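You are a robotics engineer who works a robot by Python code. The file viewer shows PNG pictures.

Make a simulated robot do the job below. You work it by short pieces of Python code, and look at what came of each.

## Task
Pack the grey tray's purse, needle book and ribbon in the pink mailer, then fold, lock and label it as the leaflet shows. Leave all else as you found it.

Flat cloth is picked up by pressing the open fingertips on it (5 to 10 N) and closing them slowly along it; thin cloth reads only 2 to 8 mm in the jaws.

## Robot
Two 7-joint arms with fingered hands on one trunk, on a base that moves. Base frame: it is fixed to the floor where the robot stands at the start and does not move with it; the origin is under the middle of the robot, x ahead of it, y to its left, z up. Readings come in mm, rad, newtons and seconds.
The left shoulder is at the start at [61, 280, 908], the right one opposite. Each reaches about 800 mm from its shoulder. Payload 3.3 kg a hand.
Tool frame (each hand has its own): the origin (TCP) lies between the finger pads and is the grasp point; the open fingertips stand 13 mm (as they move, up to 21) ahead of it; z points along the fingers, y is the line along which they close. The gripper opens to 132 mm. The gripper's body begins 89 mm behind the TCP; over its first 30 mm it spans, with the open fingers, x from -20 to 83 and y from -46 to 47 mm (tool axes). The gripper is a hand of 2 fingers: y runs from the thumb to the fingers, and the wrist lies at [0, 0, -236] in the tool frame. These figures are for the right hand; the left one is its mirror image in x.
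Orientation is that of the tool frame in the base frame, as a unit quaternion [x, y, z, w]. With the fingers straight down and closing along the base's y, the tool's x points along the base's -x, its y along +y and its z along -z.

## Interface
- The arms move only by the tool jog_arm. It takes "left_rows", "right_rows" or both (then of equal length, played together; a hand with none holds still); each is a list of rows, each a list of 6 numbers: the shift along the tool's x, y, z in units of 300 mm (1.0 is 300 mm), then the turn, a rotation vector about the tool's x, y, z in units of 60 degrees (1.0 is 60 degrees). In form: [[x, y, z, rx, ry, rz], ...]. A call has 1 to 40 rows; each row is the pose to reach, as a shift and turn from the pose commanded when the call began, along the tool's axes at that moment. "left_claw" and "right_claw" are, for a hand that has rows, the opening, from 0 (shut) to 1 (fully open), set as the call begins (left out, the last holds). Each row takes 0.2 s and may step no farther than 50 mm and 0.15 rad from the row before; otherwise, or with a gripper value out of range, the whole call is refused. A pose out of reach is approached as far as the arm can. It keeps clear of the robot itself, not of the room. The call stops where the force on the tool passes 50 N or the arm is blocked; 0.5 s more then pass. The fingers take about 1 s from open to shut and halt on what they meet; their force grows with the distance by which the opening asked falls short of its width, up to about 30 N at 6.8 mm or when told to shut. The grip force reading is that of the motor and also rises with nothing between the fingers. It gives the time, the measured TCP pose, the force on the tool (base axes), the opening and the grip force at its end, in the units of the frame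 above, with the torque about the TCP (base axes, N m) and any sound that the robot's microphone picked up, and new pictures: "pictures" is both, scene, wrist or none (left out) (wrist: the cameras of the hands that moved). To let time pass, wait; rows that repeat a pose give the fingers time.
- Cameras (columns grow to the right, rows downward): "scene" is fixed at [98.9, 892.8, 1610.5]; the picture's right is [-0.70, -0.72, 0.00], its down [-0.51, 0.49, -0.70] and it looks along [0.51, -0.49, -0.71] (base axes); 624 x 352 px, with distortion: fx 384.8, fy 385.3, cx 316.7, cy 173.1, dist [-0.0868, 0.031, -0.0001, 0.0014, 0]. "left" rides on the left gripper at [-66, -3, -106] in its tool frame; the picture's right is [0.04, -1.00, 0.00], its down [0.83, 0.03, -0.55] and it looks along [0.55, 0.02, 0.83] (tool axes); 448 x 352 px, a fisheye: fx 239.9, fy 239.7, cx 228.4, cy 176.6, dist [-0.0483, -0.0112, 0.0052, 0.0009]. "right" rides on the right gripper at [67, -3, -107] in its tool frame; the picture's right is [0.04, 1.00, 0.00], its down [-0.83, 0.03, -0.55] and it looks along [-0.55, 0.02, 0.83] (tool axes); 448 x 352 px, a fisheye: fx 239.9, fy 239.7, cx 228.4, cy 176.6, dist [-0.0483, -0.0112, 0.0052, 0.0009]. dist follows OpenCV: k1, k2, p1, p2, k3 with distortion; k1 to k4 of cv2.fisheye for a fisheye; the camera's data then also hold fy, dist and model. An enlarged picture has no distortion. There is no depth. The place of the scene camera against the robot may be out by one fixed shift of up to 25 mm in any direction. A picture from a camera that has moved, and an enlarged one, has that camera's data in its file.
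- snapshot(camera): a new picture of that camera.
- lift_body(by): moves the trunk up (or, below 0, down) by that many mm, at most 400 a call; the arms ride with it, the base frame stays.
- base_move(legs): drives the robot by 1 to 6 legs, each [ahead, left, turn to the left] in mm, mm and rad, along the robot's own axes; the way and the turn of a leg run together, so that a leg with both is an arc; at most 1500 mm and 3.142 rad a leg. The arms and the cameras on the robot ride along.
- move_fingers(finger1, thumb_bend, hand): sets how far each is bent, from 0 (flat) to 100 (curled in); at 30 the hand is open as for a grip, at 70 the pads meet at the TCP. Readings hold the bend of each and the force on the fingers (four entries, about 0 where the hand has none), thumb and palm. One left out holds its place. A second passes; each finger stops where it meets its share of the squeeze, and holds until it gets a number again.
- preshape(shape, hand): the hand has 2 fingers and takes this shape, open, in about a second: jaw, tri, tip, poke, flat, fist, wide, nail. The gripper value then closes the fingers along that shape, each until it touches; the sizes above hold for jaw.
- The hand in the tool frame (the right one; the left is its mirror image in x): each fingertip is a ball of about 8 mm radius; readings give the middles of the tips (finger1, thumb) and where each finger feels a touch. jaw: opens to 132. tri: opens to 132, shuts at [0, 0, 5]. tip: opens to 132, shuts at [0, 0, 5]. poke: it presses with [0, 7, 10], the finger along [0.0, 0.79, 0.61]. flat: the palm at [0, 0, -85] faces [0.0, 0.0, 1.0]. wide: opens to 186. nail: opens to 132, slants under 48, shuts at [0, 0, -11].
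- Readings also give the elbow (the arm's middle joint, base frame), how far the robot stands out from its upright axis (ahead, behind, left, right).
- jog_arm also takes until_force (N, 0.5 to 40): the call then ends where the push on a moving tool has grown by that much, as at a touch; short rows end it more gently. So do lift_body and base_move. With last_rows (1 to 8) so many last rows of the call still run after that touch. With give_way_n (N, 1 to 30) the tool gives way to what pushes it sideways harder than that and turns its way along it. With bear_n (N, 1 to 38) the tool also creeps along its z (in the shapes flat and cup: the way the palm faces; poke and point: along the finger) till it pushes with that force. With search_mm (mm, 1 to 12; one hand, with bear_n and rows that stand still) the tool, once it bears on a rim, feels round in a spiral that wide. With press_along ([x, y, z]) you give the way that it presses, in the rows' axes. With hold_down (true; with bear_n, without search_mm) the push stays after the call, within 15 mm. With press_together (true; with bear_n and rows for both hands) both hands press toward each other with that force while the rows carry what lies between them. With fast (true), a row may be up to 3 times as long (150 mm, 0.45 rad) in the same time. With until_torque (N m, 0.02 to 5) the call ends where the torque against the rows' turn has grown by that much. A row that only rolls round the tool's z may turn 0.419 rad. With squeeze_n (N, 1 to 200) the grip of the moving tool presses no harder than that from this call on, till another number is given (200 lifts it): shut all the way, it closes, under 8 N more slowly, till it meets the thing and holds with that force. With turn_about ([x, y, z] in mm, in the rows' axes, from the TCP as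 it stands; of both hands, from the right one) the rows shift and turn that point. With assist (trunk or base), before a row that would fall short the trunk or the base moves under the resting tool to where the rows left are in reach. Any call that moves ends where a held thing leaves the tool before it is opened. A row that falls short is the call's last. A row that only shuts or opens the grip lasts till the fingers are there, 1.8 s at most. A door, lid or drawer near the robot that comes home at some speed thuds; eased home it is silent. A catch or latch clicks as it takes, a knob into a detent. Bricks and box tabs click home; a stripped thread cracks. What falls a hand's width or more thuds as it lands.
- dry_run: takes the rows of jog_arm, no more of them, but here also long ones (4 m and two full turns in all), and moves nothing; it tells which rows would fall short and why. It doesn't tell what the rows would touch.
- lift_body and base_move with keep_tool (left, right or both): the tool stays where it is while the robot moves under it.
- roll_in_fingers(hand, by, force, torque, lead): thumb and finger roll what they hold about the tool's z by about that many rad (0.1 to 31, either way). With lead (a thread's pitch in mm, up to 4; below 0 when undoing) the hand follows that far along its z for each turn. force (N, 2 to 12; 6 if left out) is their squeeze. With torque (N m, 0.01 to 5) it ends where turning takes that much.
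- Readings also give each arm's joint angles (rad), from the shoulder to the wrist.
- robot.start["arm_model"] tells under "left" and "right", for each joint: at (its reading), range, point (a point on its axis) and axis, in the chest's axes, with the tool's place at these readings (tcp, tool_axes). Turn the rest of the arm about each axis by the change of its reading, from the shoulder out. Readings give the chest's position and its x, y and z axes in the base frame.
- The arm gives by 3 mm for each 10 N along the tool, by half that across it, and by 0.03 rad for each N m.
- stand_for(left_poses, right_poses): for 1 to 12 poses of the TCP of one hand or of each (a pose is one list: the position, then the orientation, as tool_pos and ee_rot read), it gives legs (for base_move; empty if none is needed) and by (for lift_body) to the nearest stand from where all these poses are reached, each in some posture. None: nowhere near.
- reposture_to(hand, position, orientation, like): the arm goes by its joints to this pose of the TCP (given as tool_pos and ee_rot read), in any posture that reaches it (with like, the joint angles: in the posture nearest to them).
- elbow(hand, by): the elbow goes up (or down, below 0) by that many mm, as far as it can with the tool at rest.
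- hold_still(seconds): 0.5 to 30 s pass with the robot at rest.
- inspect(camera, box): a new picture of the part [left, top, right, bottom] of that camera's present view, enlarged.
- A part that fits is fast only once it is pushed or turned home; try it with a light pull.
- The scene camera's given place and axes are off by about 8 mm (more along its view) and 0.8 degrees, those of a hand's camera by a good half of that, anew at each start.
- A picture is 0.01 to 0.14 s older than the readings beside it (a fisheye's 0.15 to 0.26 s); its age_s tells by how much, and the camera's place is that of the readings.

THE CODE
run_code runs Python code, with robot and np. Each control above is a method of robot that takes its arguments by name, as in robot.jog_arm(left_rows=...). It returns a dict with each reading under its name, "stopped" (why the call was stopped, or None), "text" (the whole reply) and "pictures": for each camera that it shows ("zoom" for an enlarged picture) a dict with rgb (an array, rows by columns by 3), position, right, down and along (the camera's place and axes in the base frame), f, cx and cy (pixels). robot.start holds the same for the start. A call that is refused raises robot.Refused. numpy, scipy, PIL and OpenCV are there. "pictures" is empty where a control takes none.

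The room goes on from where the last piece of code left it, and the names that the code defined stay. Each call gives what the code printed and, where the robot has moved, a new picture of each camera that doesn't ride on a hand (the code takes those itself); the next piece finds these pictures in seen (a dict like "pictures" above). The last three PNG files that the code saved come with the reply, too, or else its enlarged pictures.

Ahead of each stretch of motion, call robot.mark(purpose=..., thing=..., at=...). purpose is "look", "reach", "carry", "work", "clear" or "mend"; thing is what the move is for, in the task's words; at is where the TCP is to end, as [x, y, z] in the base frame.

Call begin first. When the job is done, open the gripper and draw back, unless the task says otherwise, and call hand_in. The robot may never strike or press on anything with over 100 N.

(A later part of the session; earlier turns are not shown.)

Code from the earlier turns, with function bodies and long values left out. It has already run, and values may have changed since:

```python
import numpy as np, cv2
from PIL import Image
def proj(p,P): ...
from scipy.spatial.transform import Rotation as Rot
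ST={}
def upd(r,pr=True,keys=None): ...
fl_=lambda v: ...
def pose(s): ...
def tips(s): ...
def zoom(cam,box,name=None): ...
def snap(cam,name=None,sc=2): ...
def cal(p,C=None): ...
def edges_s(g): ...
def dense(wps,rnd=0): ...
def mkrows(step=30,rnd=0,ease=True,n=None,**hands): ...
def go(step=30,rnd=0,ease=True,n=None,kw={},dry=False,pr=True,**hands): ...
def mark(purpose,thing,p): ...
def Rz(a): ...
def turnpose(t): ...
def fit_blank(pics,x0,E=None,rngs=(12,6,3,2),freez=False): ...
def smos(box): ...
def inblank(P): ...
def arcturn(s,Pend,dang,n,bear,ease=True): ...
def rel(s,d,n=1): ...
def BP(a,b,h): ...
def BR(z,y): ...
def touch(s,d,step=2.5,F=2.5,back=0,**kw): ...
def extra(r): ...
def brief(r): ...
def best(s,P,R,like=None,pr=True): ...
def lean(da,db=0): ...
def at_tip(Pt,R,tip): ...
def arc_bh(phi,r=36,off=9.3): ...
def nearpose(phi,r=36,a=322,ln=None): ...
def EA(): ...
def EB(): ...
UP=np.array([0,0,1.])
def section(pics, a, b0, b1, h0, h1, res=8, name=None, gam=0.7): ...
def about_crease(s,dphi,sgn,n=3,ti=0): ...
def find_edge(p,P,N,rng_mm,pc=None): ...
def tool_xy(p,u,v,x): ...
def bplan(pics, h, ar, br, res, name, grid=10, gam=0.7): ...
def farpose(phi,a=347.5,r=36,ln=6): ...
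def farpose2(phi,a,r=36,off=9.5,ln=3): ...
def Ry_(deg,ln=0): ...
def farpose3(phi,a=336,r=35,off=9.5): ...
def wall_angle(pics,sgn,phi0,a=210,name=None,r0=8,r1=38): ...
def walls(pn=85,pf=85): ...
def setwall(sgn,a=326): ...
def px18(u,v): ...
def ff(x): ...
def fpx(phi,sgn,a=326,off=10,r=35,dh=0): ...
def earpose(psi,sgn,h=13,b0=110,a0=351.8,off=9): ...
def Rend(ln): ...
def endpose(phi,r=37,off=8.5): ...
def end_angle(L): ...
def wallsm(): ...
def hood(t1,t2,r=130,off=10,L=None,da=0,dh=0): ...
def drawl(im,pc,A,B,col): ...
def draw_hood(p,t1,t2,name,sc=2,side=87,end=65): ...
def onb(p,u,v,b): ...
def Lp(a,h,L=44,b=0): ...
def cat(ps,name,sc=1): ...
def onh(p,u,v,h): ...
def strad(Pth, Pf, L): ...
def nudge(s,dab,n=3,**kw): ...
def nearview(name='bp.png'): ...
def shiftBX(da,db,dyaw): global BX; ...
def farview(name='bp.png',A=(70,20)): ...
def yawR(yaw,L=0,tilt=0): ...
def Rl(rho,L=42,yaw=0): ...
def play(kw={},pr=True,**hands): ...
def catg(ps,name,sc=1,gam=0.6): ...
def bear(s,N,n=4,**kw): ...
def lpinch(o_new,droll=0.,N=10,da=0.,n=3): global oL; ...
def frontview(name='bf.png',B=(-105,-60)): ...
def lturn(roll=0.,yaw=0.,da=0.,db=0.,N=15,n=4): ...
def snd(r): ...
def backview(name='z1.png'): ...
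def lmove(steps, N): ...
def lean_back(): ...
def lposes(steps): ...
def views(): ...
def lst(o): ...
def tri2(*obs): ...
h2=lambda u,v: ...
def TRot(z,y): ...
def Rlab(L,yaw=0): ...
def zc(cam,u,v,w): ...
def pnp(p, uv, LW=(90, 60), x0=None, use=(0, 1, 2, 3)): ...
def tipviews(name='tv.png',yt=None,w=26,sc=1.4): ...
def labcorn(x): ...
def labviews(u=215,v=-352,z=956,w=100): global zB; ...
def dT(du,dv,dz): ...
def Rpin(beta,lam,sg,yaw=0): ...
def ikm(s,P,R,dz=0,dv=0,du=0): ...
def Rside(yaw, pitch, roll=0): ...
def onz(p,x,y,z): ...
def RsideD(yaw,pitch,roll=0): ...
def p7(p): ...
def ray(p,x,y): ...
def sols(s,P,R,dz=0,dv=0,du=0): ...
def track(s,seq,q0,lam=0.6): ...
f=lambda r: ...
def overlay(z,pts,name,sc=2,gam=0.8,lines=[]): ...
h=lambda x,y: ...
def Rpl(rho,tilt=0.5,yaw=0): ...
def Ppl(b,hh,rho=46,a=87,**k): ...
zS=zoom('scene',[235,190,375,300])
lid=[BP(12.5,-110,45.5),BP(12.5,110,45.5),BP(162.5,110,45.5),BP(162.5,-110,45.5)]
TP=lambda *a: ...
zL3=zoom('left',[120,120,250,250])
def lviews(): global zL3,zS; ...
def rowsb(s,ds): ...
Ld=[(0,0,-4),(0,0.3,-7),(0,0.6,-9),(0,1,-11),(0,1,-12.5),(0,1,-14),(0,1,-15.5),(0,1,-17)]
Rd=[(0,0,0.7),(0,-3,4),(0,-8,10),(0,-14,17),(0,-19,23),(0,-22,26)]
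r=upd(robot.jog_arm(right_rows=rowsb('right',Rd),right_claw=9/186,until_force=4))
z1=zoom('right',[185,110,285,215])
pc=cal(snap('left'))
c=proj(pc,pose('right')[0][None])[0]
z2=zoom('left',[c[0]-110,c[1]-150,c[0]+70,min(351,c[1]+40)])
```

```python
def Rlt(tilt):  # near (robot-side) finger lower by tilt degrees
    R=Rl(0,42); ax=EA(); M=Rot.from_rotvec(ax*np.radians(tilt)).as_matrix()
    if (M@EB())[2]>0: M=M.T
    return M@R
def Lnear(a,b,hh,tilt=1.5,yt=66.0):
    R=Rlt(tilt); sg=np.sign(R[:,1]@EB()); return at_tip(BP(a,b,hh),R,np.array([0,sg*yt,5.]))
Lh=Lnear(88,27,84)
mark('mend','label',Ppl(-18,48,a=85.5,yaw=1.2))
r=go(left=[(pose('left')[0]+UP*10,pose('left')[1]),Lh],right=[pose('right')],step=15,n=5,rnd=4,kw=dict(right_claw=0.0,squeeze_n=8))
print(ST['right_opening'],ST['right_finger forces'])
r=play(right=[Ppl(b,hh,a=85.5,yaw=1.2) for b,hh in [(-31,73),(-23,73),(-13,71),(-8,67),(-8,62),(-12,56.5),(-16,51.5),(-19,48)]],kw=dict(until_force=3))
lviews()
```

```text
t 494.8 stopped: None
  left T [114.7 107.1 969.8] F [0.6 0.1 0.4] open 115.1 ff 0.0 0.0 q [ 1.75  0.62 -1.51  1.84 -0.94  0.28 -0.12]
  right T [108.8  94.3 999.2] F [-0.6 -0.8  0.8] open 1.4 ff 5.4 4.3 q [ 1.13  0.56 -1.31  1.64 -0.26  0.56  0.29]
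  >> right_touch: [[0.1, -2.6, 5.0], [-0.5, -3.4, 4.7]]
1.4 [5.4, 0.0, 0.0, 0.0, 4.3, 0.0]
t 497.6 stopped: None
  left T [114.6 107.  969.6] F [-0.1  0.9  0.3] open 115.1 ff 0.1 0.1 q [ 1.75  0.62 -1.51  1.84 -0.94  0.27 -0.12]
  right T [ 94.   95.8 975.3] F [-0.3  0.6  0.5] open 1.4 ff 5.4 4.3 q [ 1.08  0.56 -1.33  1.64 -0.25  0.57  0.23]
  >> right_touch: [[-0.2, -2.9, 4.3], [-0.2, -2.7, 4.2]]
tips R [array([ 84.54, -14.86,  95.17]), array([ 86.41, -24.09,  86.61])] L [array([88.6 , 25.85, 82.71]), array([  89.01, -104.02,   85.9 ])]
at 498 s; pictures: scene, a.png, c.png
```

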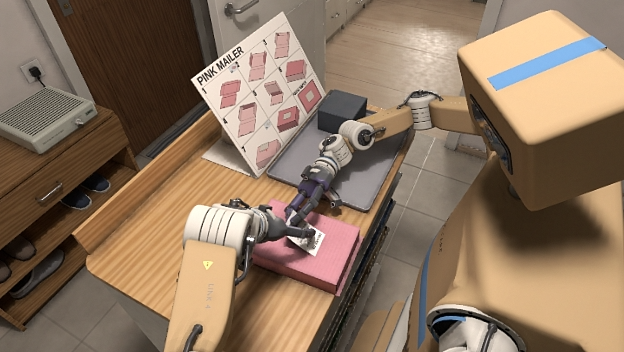

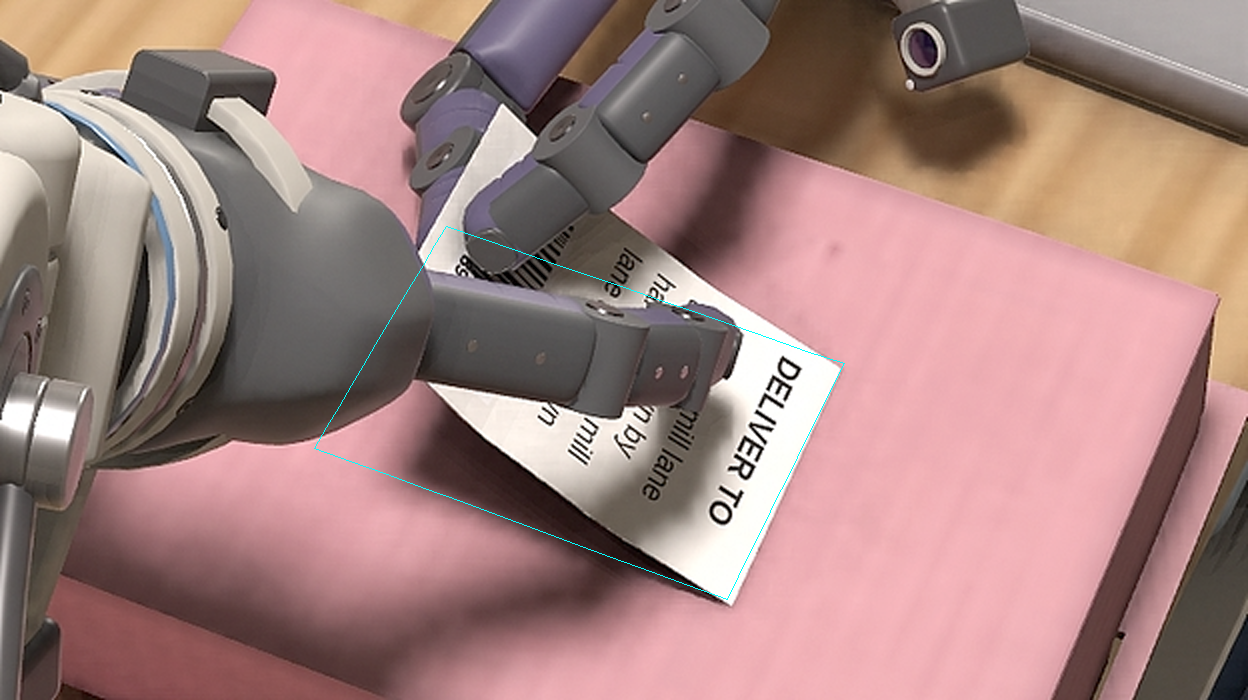

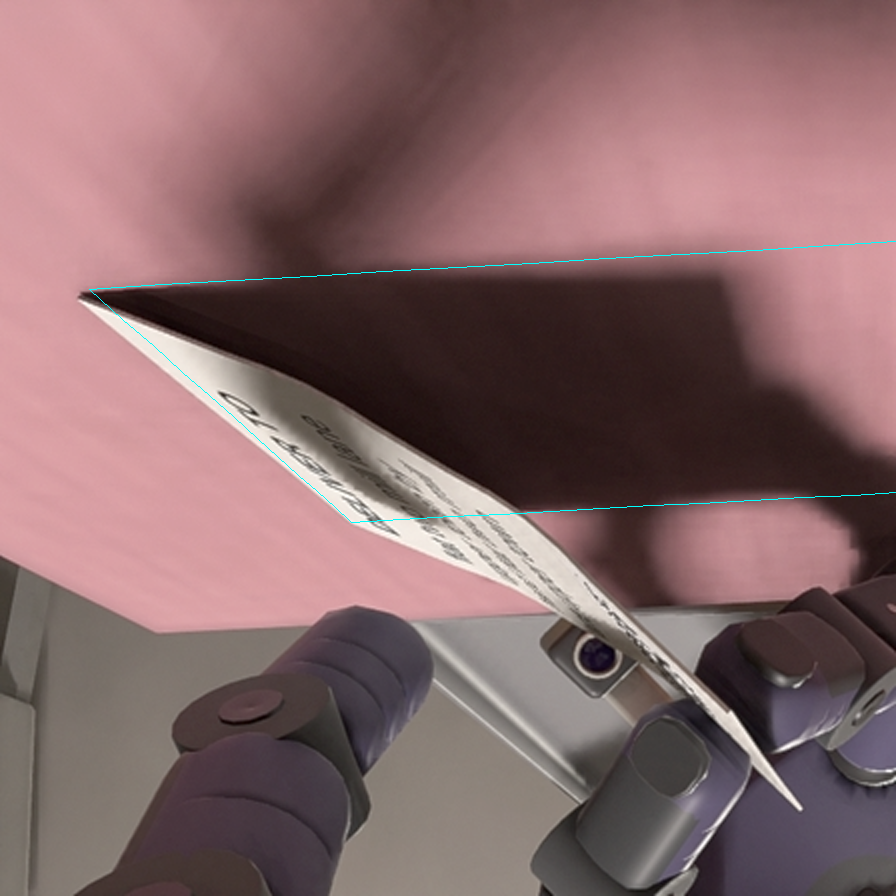

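```python
mark('work','label',pose('left')[0]-UP*28)
Ld=[(0,1,-8),(-0.5,2,-15),(-0.5,2,-19),(-0.5,2,-21.5),(-0.5,2,-24),(-0.5,2,-26),(-0.5,2,-28),(-0.5,2,-30),(-0.5,2,-32)]
Rd=[(0,0,0),(0,0,0),(0,1,0),(0,3.5,0),(0,6,0),(0,7.5,0),(0,8,0),(0,8,0),(0,8,0)]
r=upd(robot.jog_arm(left_rows=rowsb('left',Ld),right_rows=rowsb('right',Rd),until_force=6)); extra(r)
print([inblank(t) for t in tips('right')],[inblank(t) for t in tips('left')],ST['left_finger forces'])
r=bear('left',11,n=4); print(ST['left_finger forces'],ST['left_touch'])
lviews()
```

```text
t 500.1 stopped: stopped in row 9 (left hand): the force on the tool changed by as much as was asked; the commanded pose now lies on the row's line, as far along as the tool got
  left T [112.9 106.6 943.4] F [-0.8  0.1  1.6] open 114.5 ff 1.2 0.0 q [ 1.69  0.63 -1.53  1.85 -0.91  0.23 -0.15]
  right T [ 86.8  94.6 974.3] F [-0.4  0.8 -0.7] open 1.4 ff 5.5 5.5 q [ 1.06  0.58 -1.33  1.68 -0.25  0.55  0.23]
  >> left_touch: [[-4.6, 71.1, 13.5], -]
  >> right_touch: [[-1.1, -3.0, 3.8], [0.3, -4.8, 3.9]]
[array([85.09, -7.84, 95.9 ]), array([ 85.57, -16.8 ,  85.6 ])] [array([88.65, 28.01, 57.28]), array([  88.79, -102.37,   59.36])] [1.2, 0.1, 0.1, 0.0, 0.0, 0.0]
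t 501.4 stopped: None
  left T [112.9 106.  940.3] F [ 1.8  0.4 10.6] open 114.2 ff 10.2 0.0 q [ 1.68  0.63 -1.53  1.84 -0.91  0.24 -0.16]
  right T [ 85.6  93.9 974. ] F [-3.   0.1 -3.8] open 1.3 ff 5.4 5.9 q [ 1.06  0.58 -1.33  1.68 -0.25  0.55  0.23]
  >> left_mean force: [1.37, 0.56, 7.56]
  >> left_still pressing with: 11
  >> left_touch: [[-5.4, 69.9, 13.6], -]
  >> right_mean force: [-1.01, -1.01, -3.17]
  >> right_touch: [[-0.9, -3.1, 4.7], [0.9, -4.0, 4.7]]
tips R [array([84.52, -6.61, 95.6 ]), array([ 85.01, -15.55,  85.29])] L [array([88.27, 29.2 , 55.08]), array([  88.15, -102.3 ,   55.69])]
[10.2, 0.1, 0.1, 0.1, 0.0, 0.0] [[-5.4, 69.9, 13.6], None]
at 501 s; pictures: scene, a.png, c.png
```

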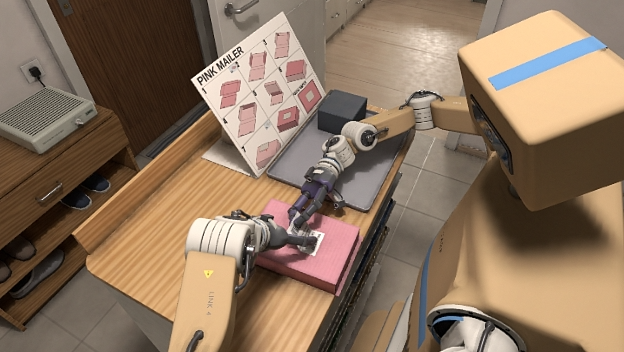

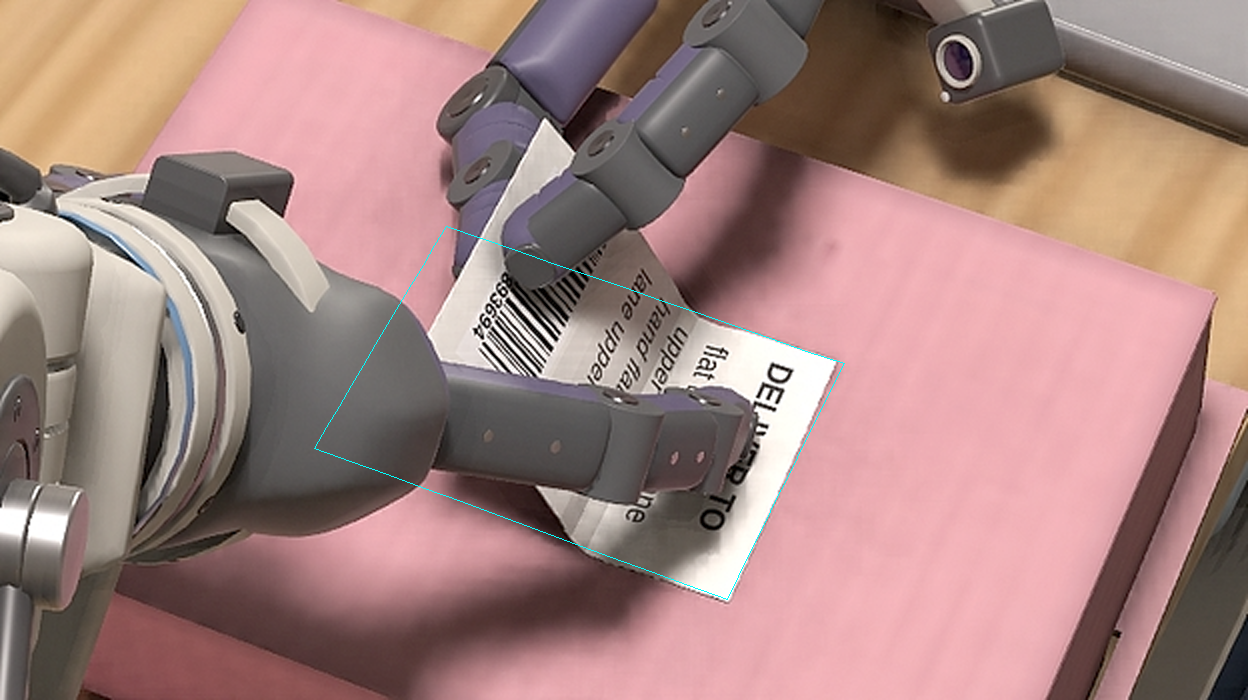

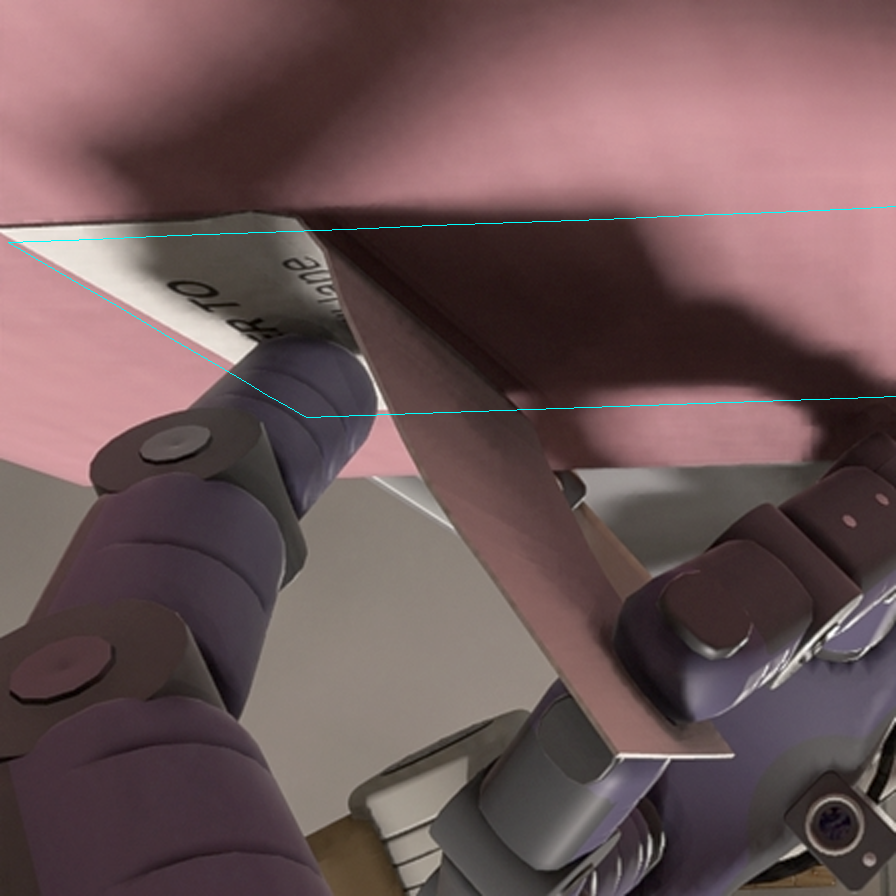

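```python
Rd=[(0,0,0.5),(0,-2.5,3.5),(0,-6,8),(0,-10,13),(0,-15,18),(0,-20,22),(0,-25,25)]
mark('clear','label',pose('right')[0]-EB()*25+UP*25)
r=upd(robot.jog_arm(right_rows=rowsb('right',Rd),right_claw=10/186,until_force=7)); extra(r)
print([inblank(t) for t in tips('right')],[inblank(t) for t in tips('left')],ST['left_finger forces'])
lviews()
```

```text
t 504.7 stopped: None
  left T [111.8 106.1 940.3] F [-1.3 -0.9  9.8] open 115.8 ff 9.5 0.9 q [ 1.68  0.63 -1.53  1.84 -0.9   0.23 -0.16]
  right T [111.3  96.7 998.9] F [-0.3 -0.1  0.2] open 10.9 ff 0.1 0.6 q [ 1.13  0.54 -1.3   1.6  -0.28  0.59  0.28]
  >> left_still pressing with: 11
  >> left_touch: [[-5.2, 73.0, 12.2], [-4.7, -72.5, 11.7]]
  >> right_touch: [-, [0.8, -6.0, 2.4]]
[array([ 85.43, -29.71, 122.29]), array([ 85.37, -44.31, 108.04])] [array([88.02, 30.73, 54.63]), array([  88.31, -101.17,   55.69])] [9.5, 0.1, 0.0, 0.0, 0.9, 0.1]
at 505 s; pictures: scene, a.png, c.png
```

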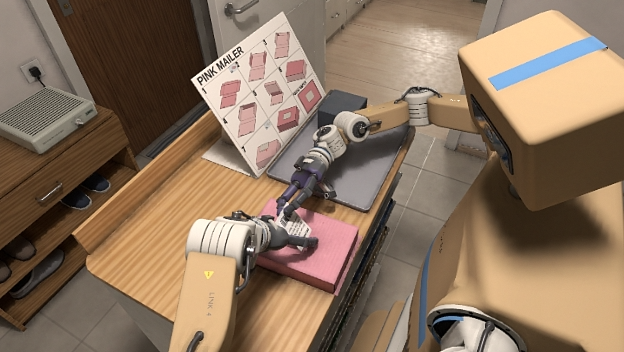

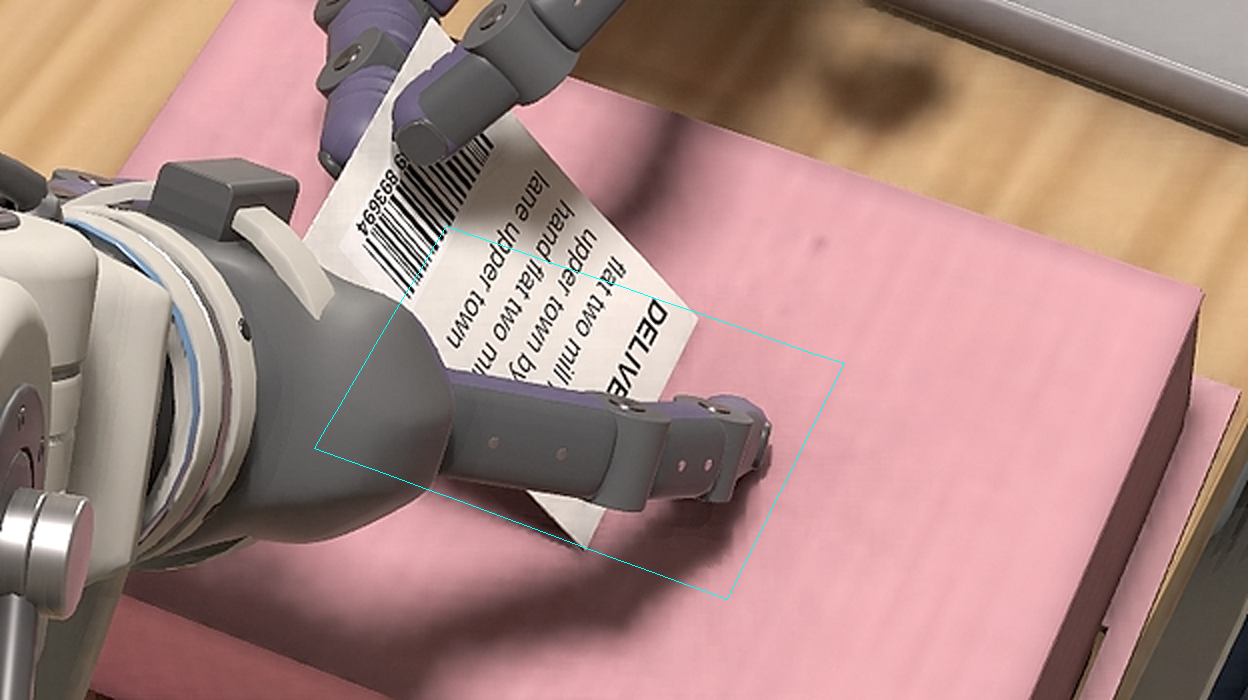

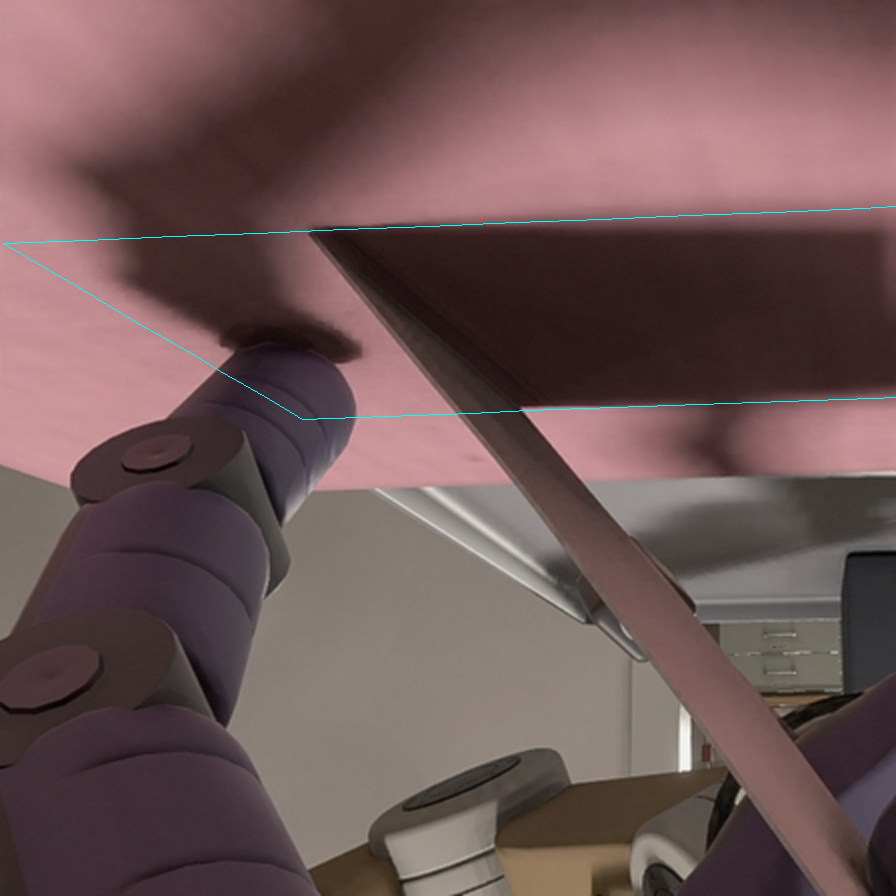

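```python
zS0=zoom('scene',[235,190,375,300]); overlay(zS0,lid,'a.png')
s=snap('right','r0.png')
r=None
```

```text
at 505 s; pictures: a.png, r0.png
```

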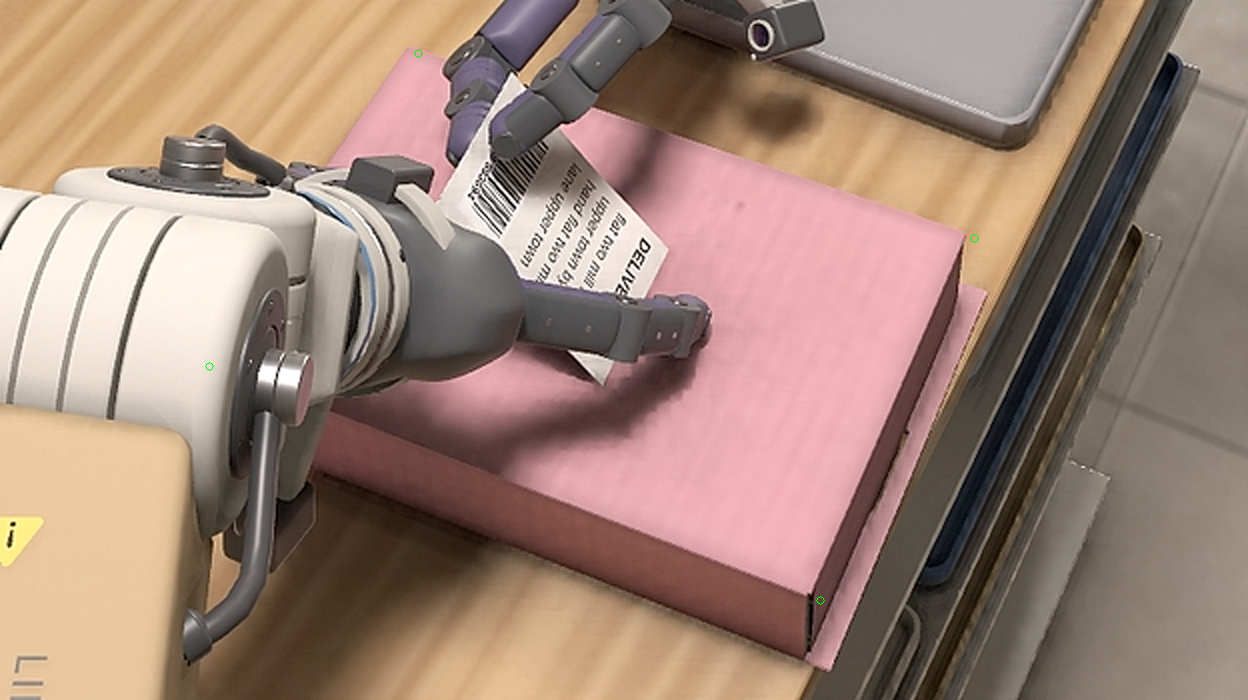

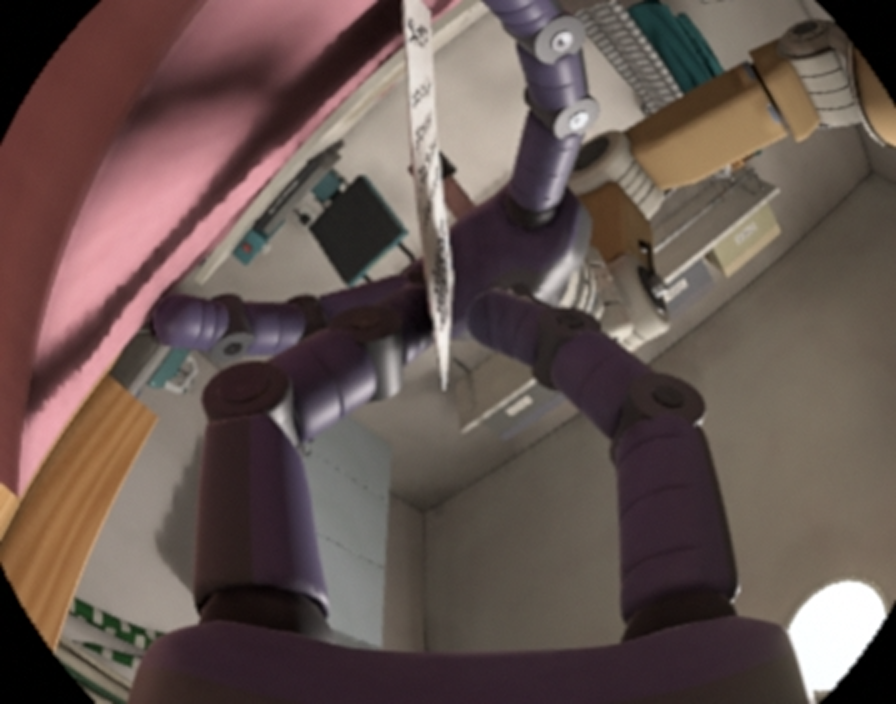

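```python
print(onh(zS0,*h(408,47),45.5),onh(zS0,*h(963,232),45.5),onh(zS0,*h(809,595),45.5))
zA=zoom('scene',[280,190,320,225]); overlay(zA,list(tips('right')),'a.png')
pc=cal(snap('left')); c=proj(pc,pose('right')[0][None])[0]; print(c)
zB=zoom('left',[c[0]-55,c[1]-55,c[0]+55,c[1]+55]); overlay(zB,list(tips('right')),'b.png',gam=0.6)
zC=zoom('right',[185,110,285,215]); overlay(zC,list(tips('right')),'c.png',gam=0.6)
```

```text
[  11.28 -114.69   45.5 ] [ 11.74 105.55  45.5 ] [162.25 106.23  45.5 ]
[232.67 269.97]
at 505 s; pictures: a.png, b.png, c.png
```

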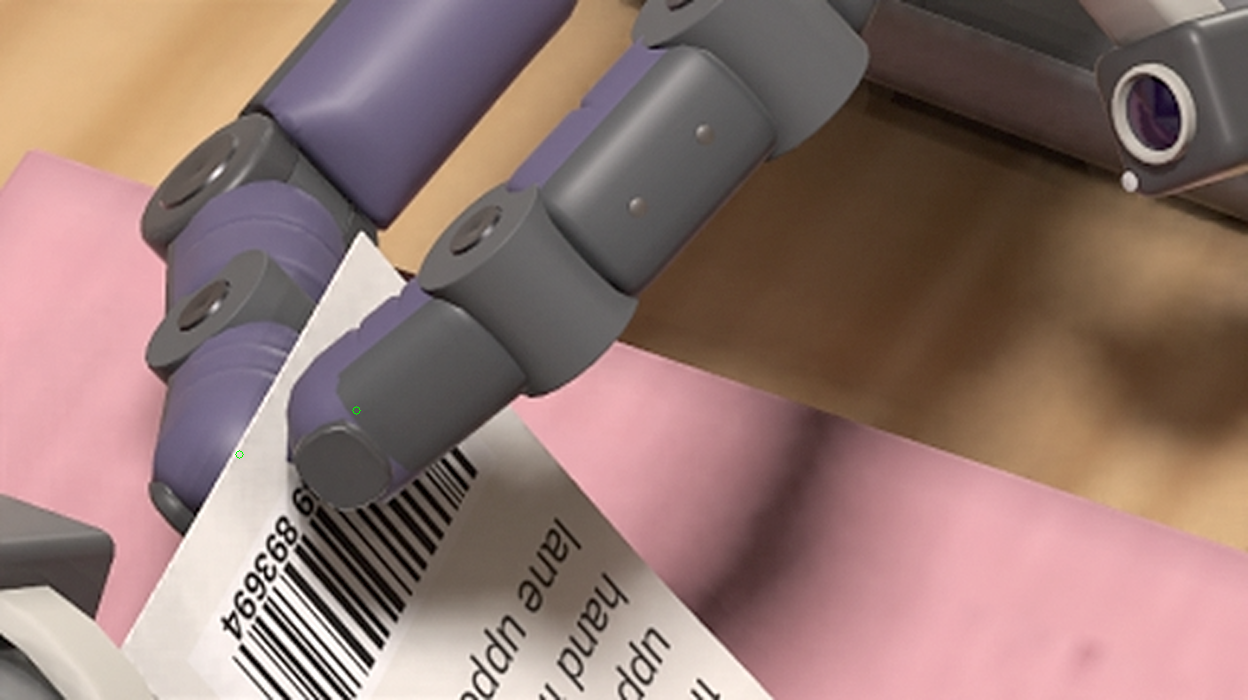

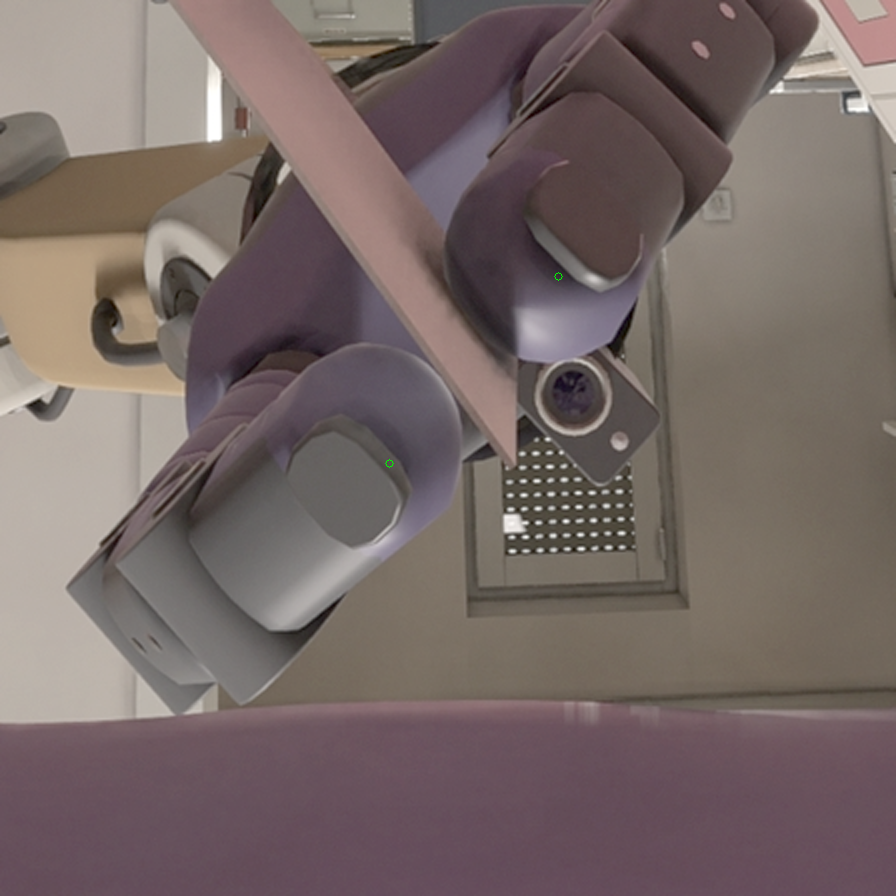

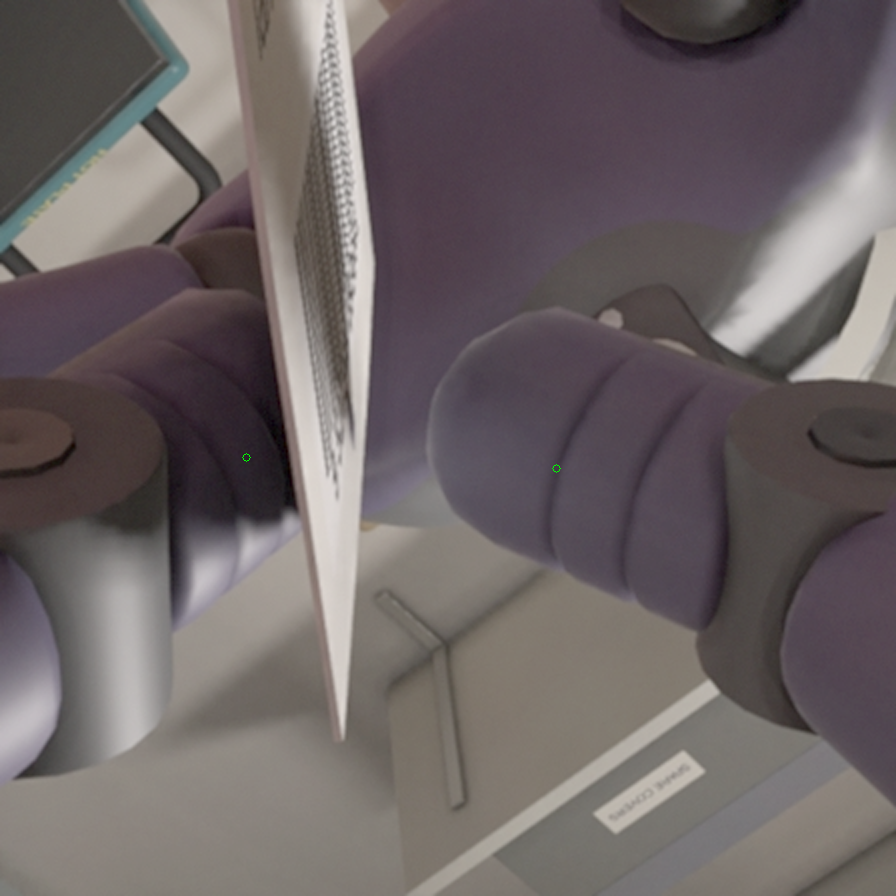

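```python
shiftBX(-0.8,-4.4,0)
lid=[BP(12.5,-110,45.5),BP(12.5,110,45.5),BP(162.5,110,45.5),BP(162.5,-110,45.5)]
tgt=[BP(57.5,45,45.5),BP(117.5,45,45.5),BP(117.5,-45,45.5),BP(57.5,-45,45.5)]
Lh=Lnear(88,28,82)
mark('mend','label',Ppl(-22,48,a=86,yaw=0.8))
r=go(left=[(pose('left')[0]+UP*10,pose('left')[1]),Lh],right=[pose('right')],step=15,n=5,rnd=4,kw=dict(right_claw=0.0,squeeze_n=9))
print(ST['right_opening'],ST['right_finger forces'])
r=play(right=[Ppl(b,hh,a=86,yaw=0.8) for b,hh in [(-30,72),(-22,73),(-14,72),(-10,68),(-10,63),(-14.5,57),(-19,51.5),(-22,48)]],kw=dict(until_force=3))
lviews()
```

```text
BX [ 86.1   12.18 881.61] 93.42
t 506.2 stopped: None
  left T [119.1 105.8 964.9] F [0.8 0.1 0.2] open 114.3 ff 0.0 0.1 q [ 1.74  0.62 -1.5   1.85 -0.94  0.24 -0.14]
  right T [111.8  96.5 999. ] F [0.7 1.3 0.5] open 7.0 ff 4.2 3.3 q [ 1.13  0.55 -1.3   1.6  -0.28  0.59  0.28]
  >> right_touch: [[0.0, -4.7, 1.8], [0.2, -5.4, 2.3]]
7.0 [4.2, 0.0, 0.0, 0.0, 3.3, 0.1]
t 508.8 stopped: None
  left T [119.  106.4 964.6] F [-1.5  0.1 -0.2] open 114.3 ff 0.0 0.0 q [ 1.74  0.62 -1.5   1.85 -0.94  0.24 -0.14]
  right T [102.5  95.3 976. ] F [-0.1  0.5 -0.2] open 3.3 ff 5.8 4.8 q [ 1.08  0.55 -1.32  1.6  -0.27  0.59  0.23]
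  >> right_touch: [[0.2, -4.7, 3.3], [-0.4, -4.4, 2.7]]
tips R [array([ 85.05, -21.26,  94.87]), array([ 84.85, -29.9 ,  85.82])] L [array([87.72, 26.41, 76.33]), array([  89.04, -103.59,   81.52])]
at 509 s; pictures: scene, a.png, c.png
```

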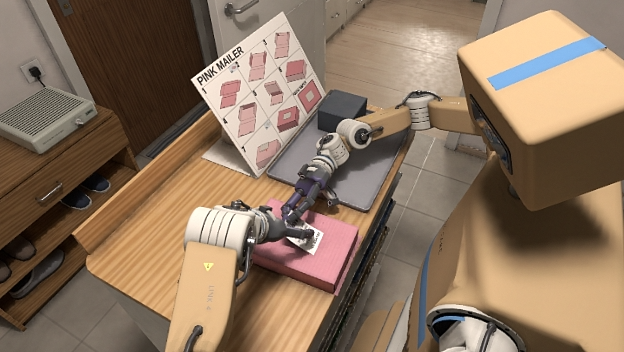

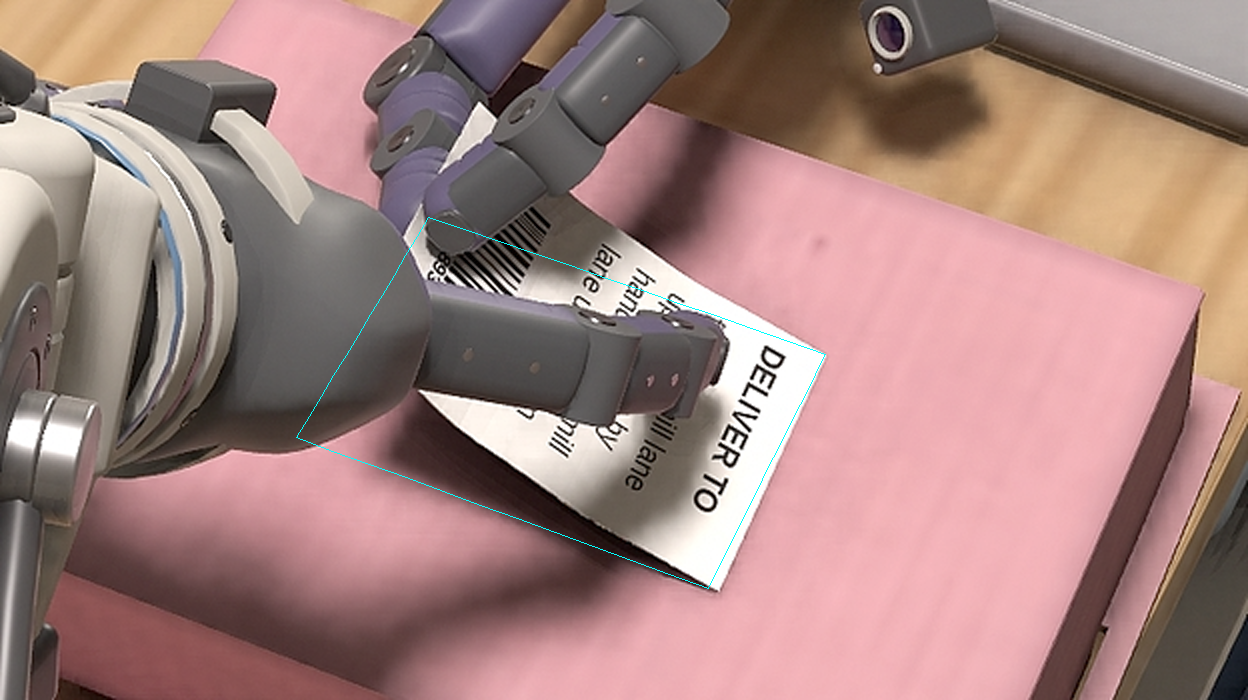

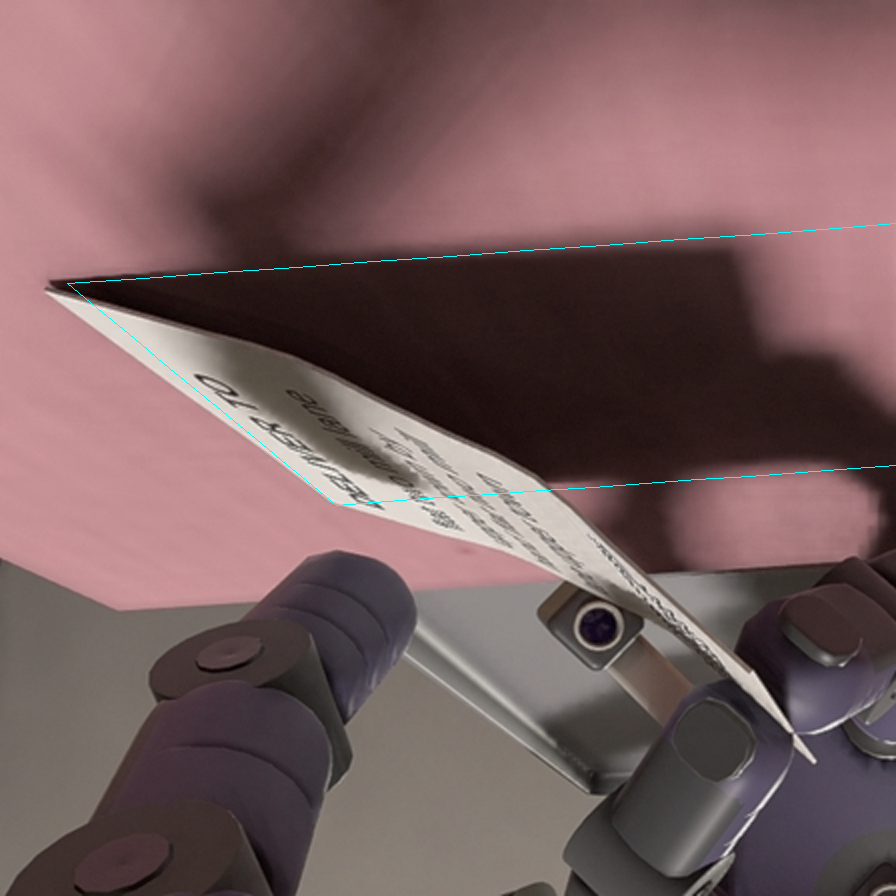

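```python
mark('work','label',pose('left')[0]-UP*21)
Ld=[(0,1,-7),(0,2,-12),(0,2,-15),(0,2,-17.5),(0,2,-20),(0,2,-22),(0,2,-24),(0,2,-26)]
Rd=[(0,0,0),(0,1,0),(0,3.5,0),(0,6.5,0),(0,8,0),(0,8.5,0),(0,8.5,0),(0,8.5,0)]
r=upd(robot.jog_arm(left_rows=rowsb('left',Ld),right_rows=rowsb('right',Rd),until_force=6)); extra(r)
print([inblank(t) for t in tips('right')],[inblank(t) for t in tips('left')],ST['left_finger forces'])
r=bear('left',10,n=6); print(ST['left_finger forces'],ST['left_touch'],ST['right_bend'],r.get('heard'))
lviews()
```

```text
t 511.0 stopped: stopped in row 8 (left hand): the force on the tool changed by as much as was asked; the commanded pose now lies on the row's line, as far along as the tool got
  left T [116.7 105.7 943.3] F [-0.1 -0.5  1. ] open 114.0 ff 0.7 0.0 q [ 1.69  0.63 -1.52  1.86 -0.92  0.2  -0.17]
  right T [ 94.1  94.5 973.8] F [ 0.2 -0.4  0.6] open 3.3 ff 6.0 6.0 q [ 1.07  0.56 -1.32  1.64 -0.27  0.57  0.23]
  >> left_touch: [[-5.7, 70.4, 12.6], -]
  >> right_touch: [[0.2, -4.9, 3.0], [-0.3, -5.0, 3.0]]
[array([ 84.83, -12.81,  92.67]), array([ 84.61, -21.48,  83.64])] [array([87.66, 28.31, 55.64]), array([  88.7 , -101.21,   60.16])] [0.7, 0.1, 0.0, 0.0, 0.0, 0.0]
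t 512.6 stopped: None
  left T [117.8 105.3 942.1] F [1.1 1.1 9.8] open 114.6 ff 9.9 0.1 q [ 1.68  0.63 -1.52  1.84 -0.91  0.22 -0.17]
  right T [ 93.6  95.7 975.2] F [-0.3  0.1 -1.8] open 3.3 ff 6.1 6.2 q [ 1.07  0.56 -1.32  1.64 -0.27  0.57  0.23]
  >> left_mean force: [1.16, 0.86, 8.07]
  >> left_still pressing with: 10
  >> left_touch: [[-4.2, 70.2, 13.1], -]
  >> right_mean force: [-0.52, -0.61, -1.47]
  >> right_touch: [[0.3, -4.7, 3.0], [0.1, -4.8, 3.6]]
tips R [array([ 86.01, -12.33,  94.07]), array([ 85.99, -20.41,  85.73])] L [array([88.48, 29.13, 55.29]), array([  87.71, -103.15,   57.75])]
[9.9, 0.0, 0.1, 0.1, 0.1, 0.0] [[-4.2, 70.2, 13.1], None] [73.0, 67.0] None
at 513 s; pictures: scene, a.png, c.png
```

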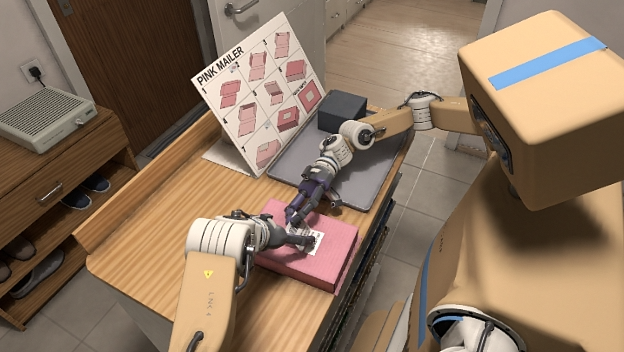

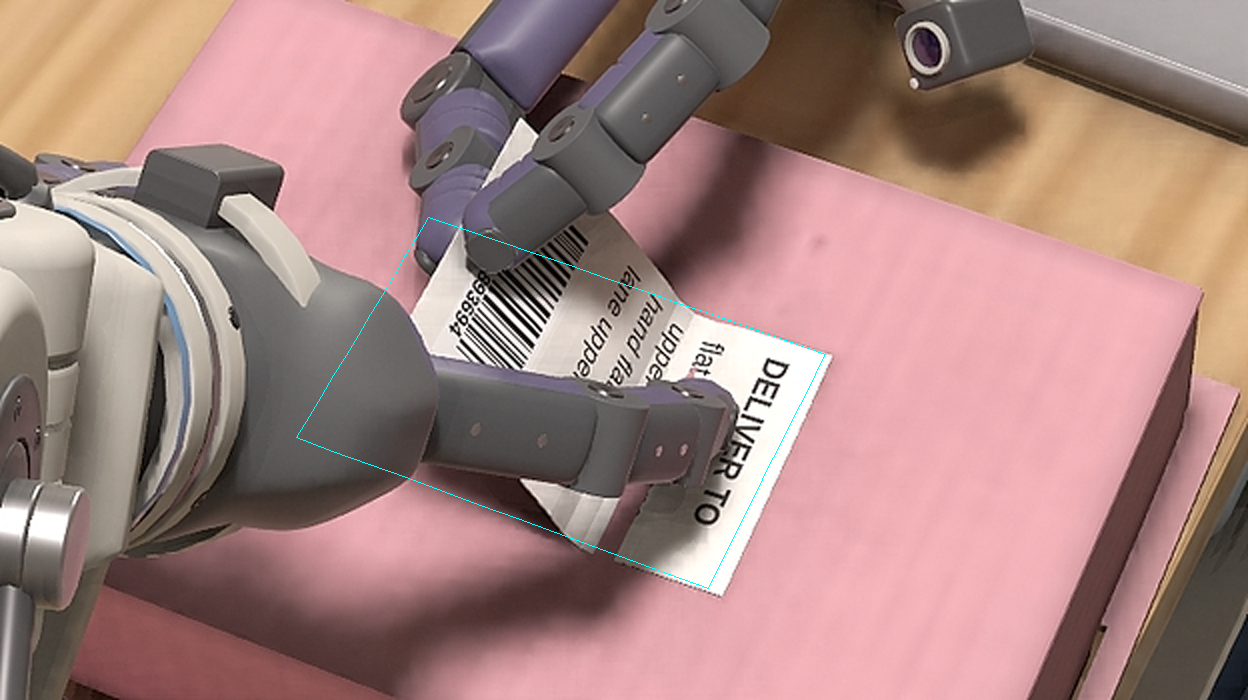

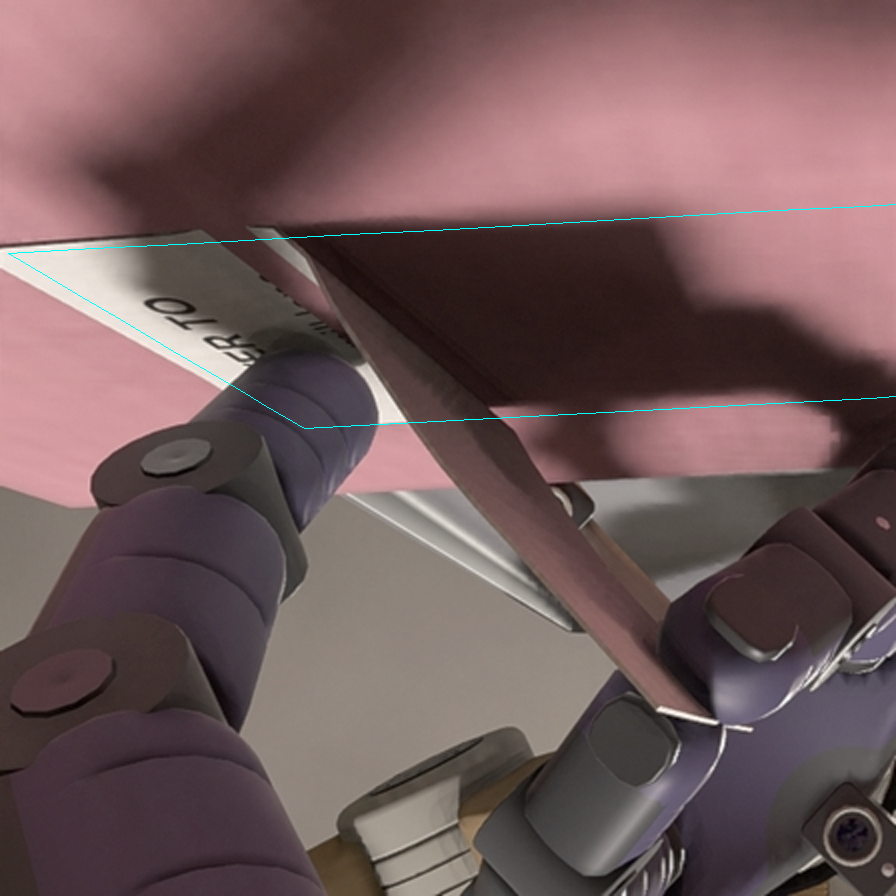

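```python
mark('clear','label',pose('right')[0])
r=upd(robot.move_fingers(finger1=42,hand='right')); extra(r)
print(ST['right_bend'],ST['right_finger forces'],ST['right_fingertips'],ST['right_opening'],ST['left_finger forces'])
print([inblank(t) for t in tips('right')])
lviews(); s=snap('right','r0.png')
```

```text
t 513.9 stopped: None
  left T [117.8 105.3 942.1] F [ 0.5 -0.2 10.3] open 114.9 ff 10.0 0.0 q [ 1.68  0.63 -1.52  1.84 -0.91  0.22 -0.17]
  right T [ 93.9  95.9 975.6] F [ 0.4 -0.4 -0.7] open 33.3 ff 0.1 0.9 q [ 1.07  0.56 -1.32  1.64 -0.27  0.57  0.23]
  >> left_mean force: [1.09, 0.85, 10.11]
  >> left_still pressing with: 10
  >> left_touch: [[-5.0, 70.3, 13.8], -]
  >> right_mean force: [-0.92, -0.6, -0.85]
  >> right_touch: [-, [1.2, -3.8, 2.6]]
[52.0, 67.0] [0.1, 0.0, 0.0, 0.0, 0.9, 0.0] [[0.3, 35.9, 10.1], [-0.2, -12.1, 3.1]] 33.3 [10.0, 0.0, 0.0, 0.0, 0.0, 0.0]
[array([ 93.01,  13.19, 118.89]), array([ 86.29, -21.63,  85.8 ])]
at 514 s; pictures: scene, a.png, c.png, r0.png
```

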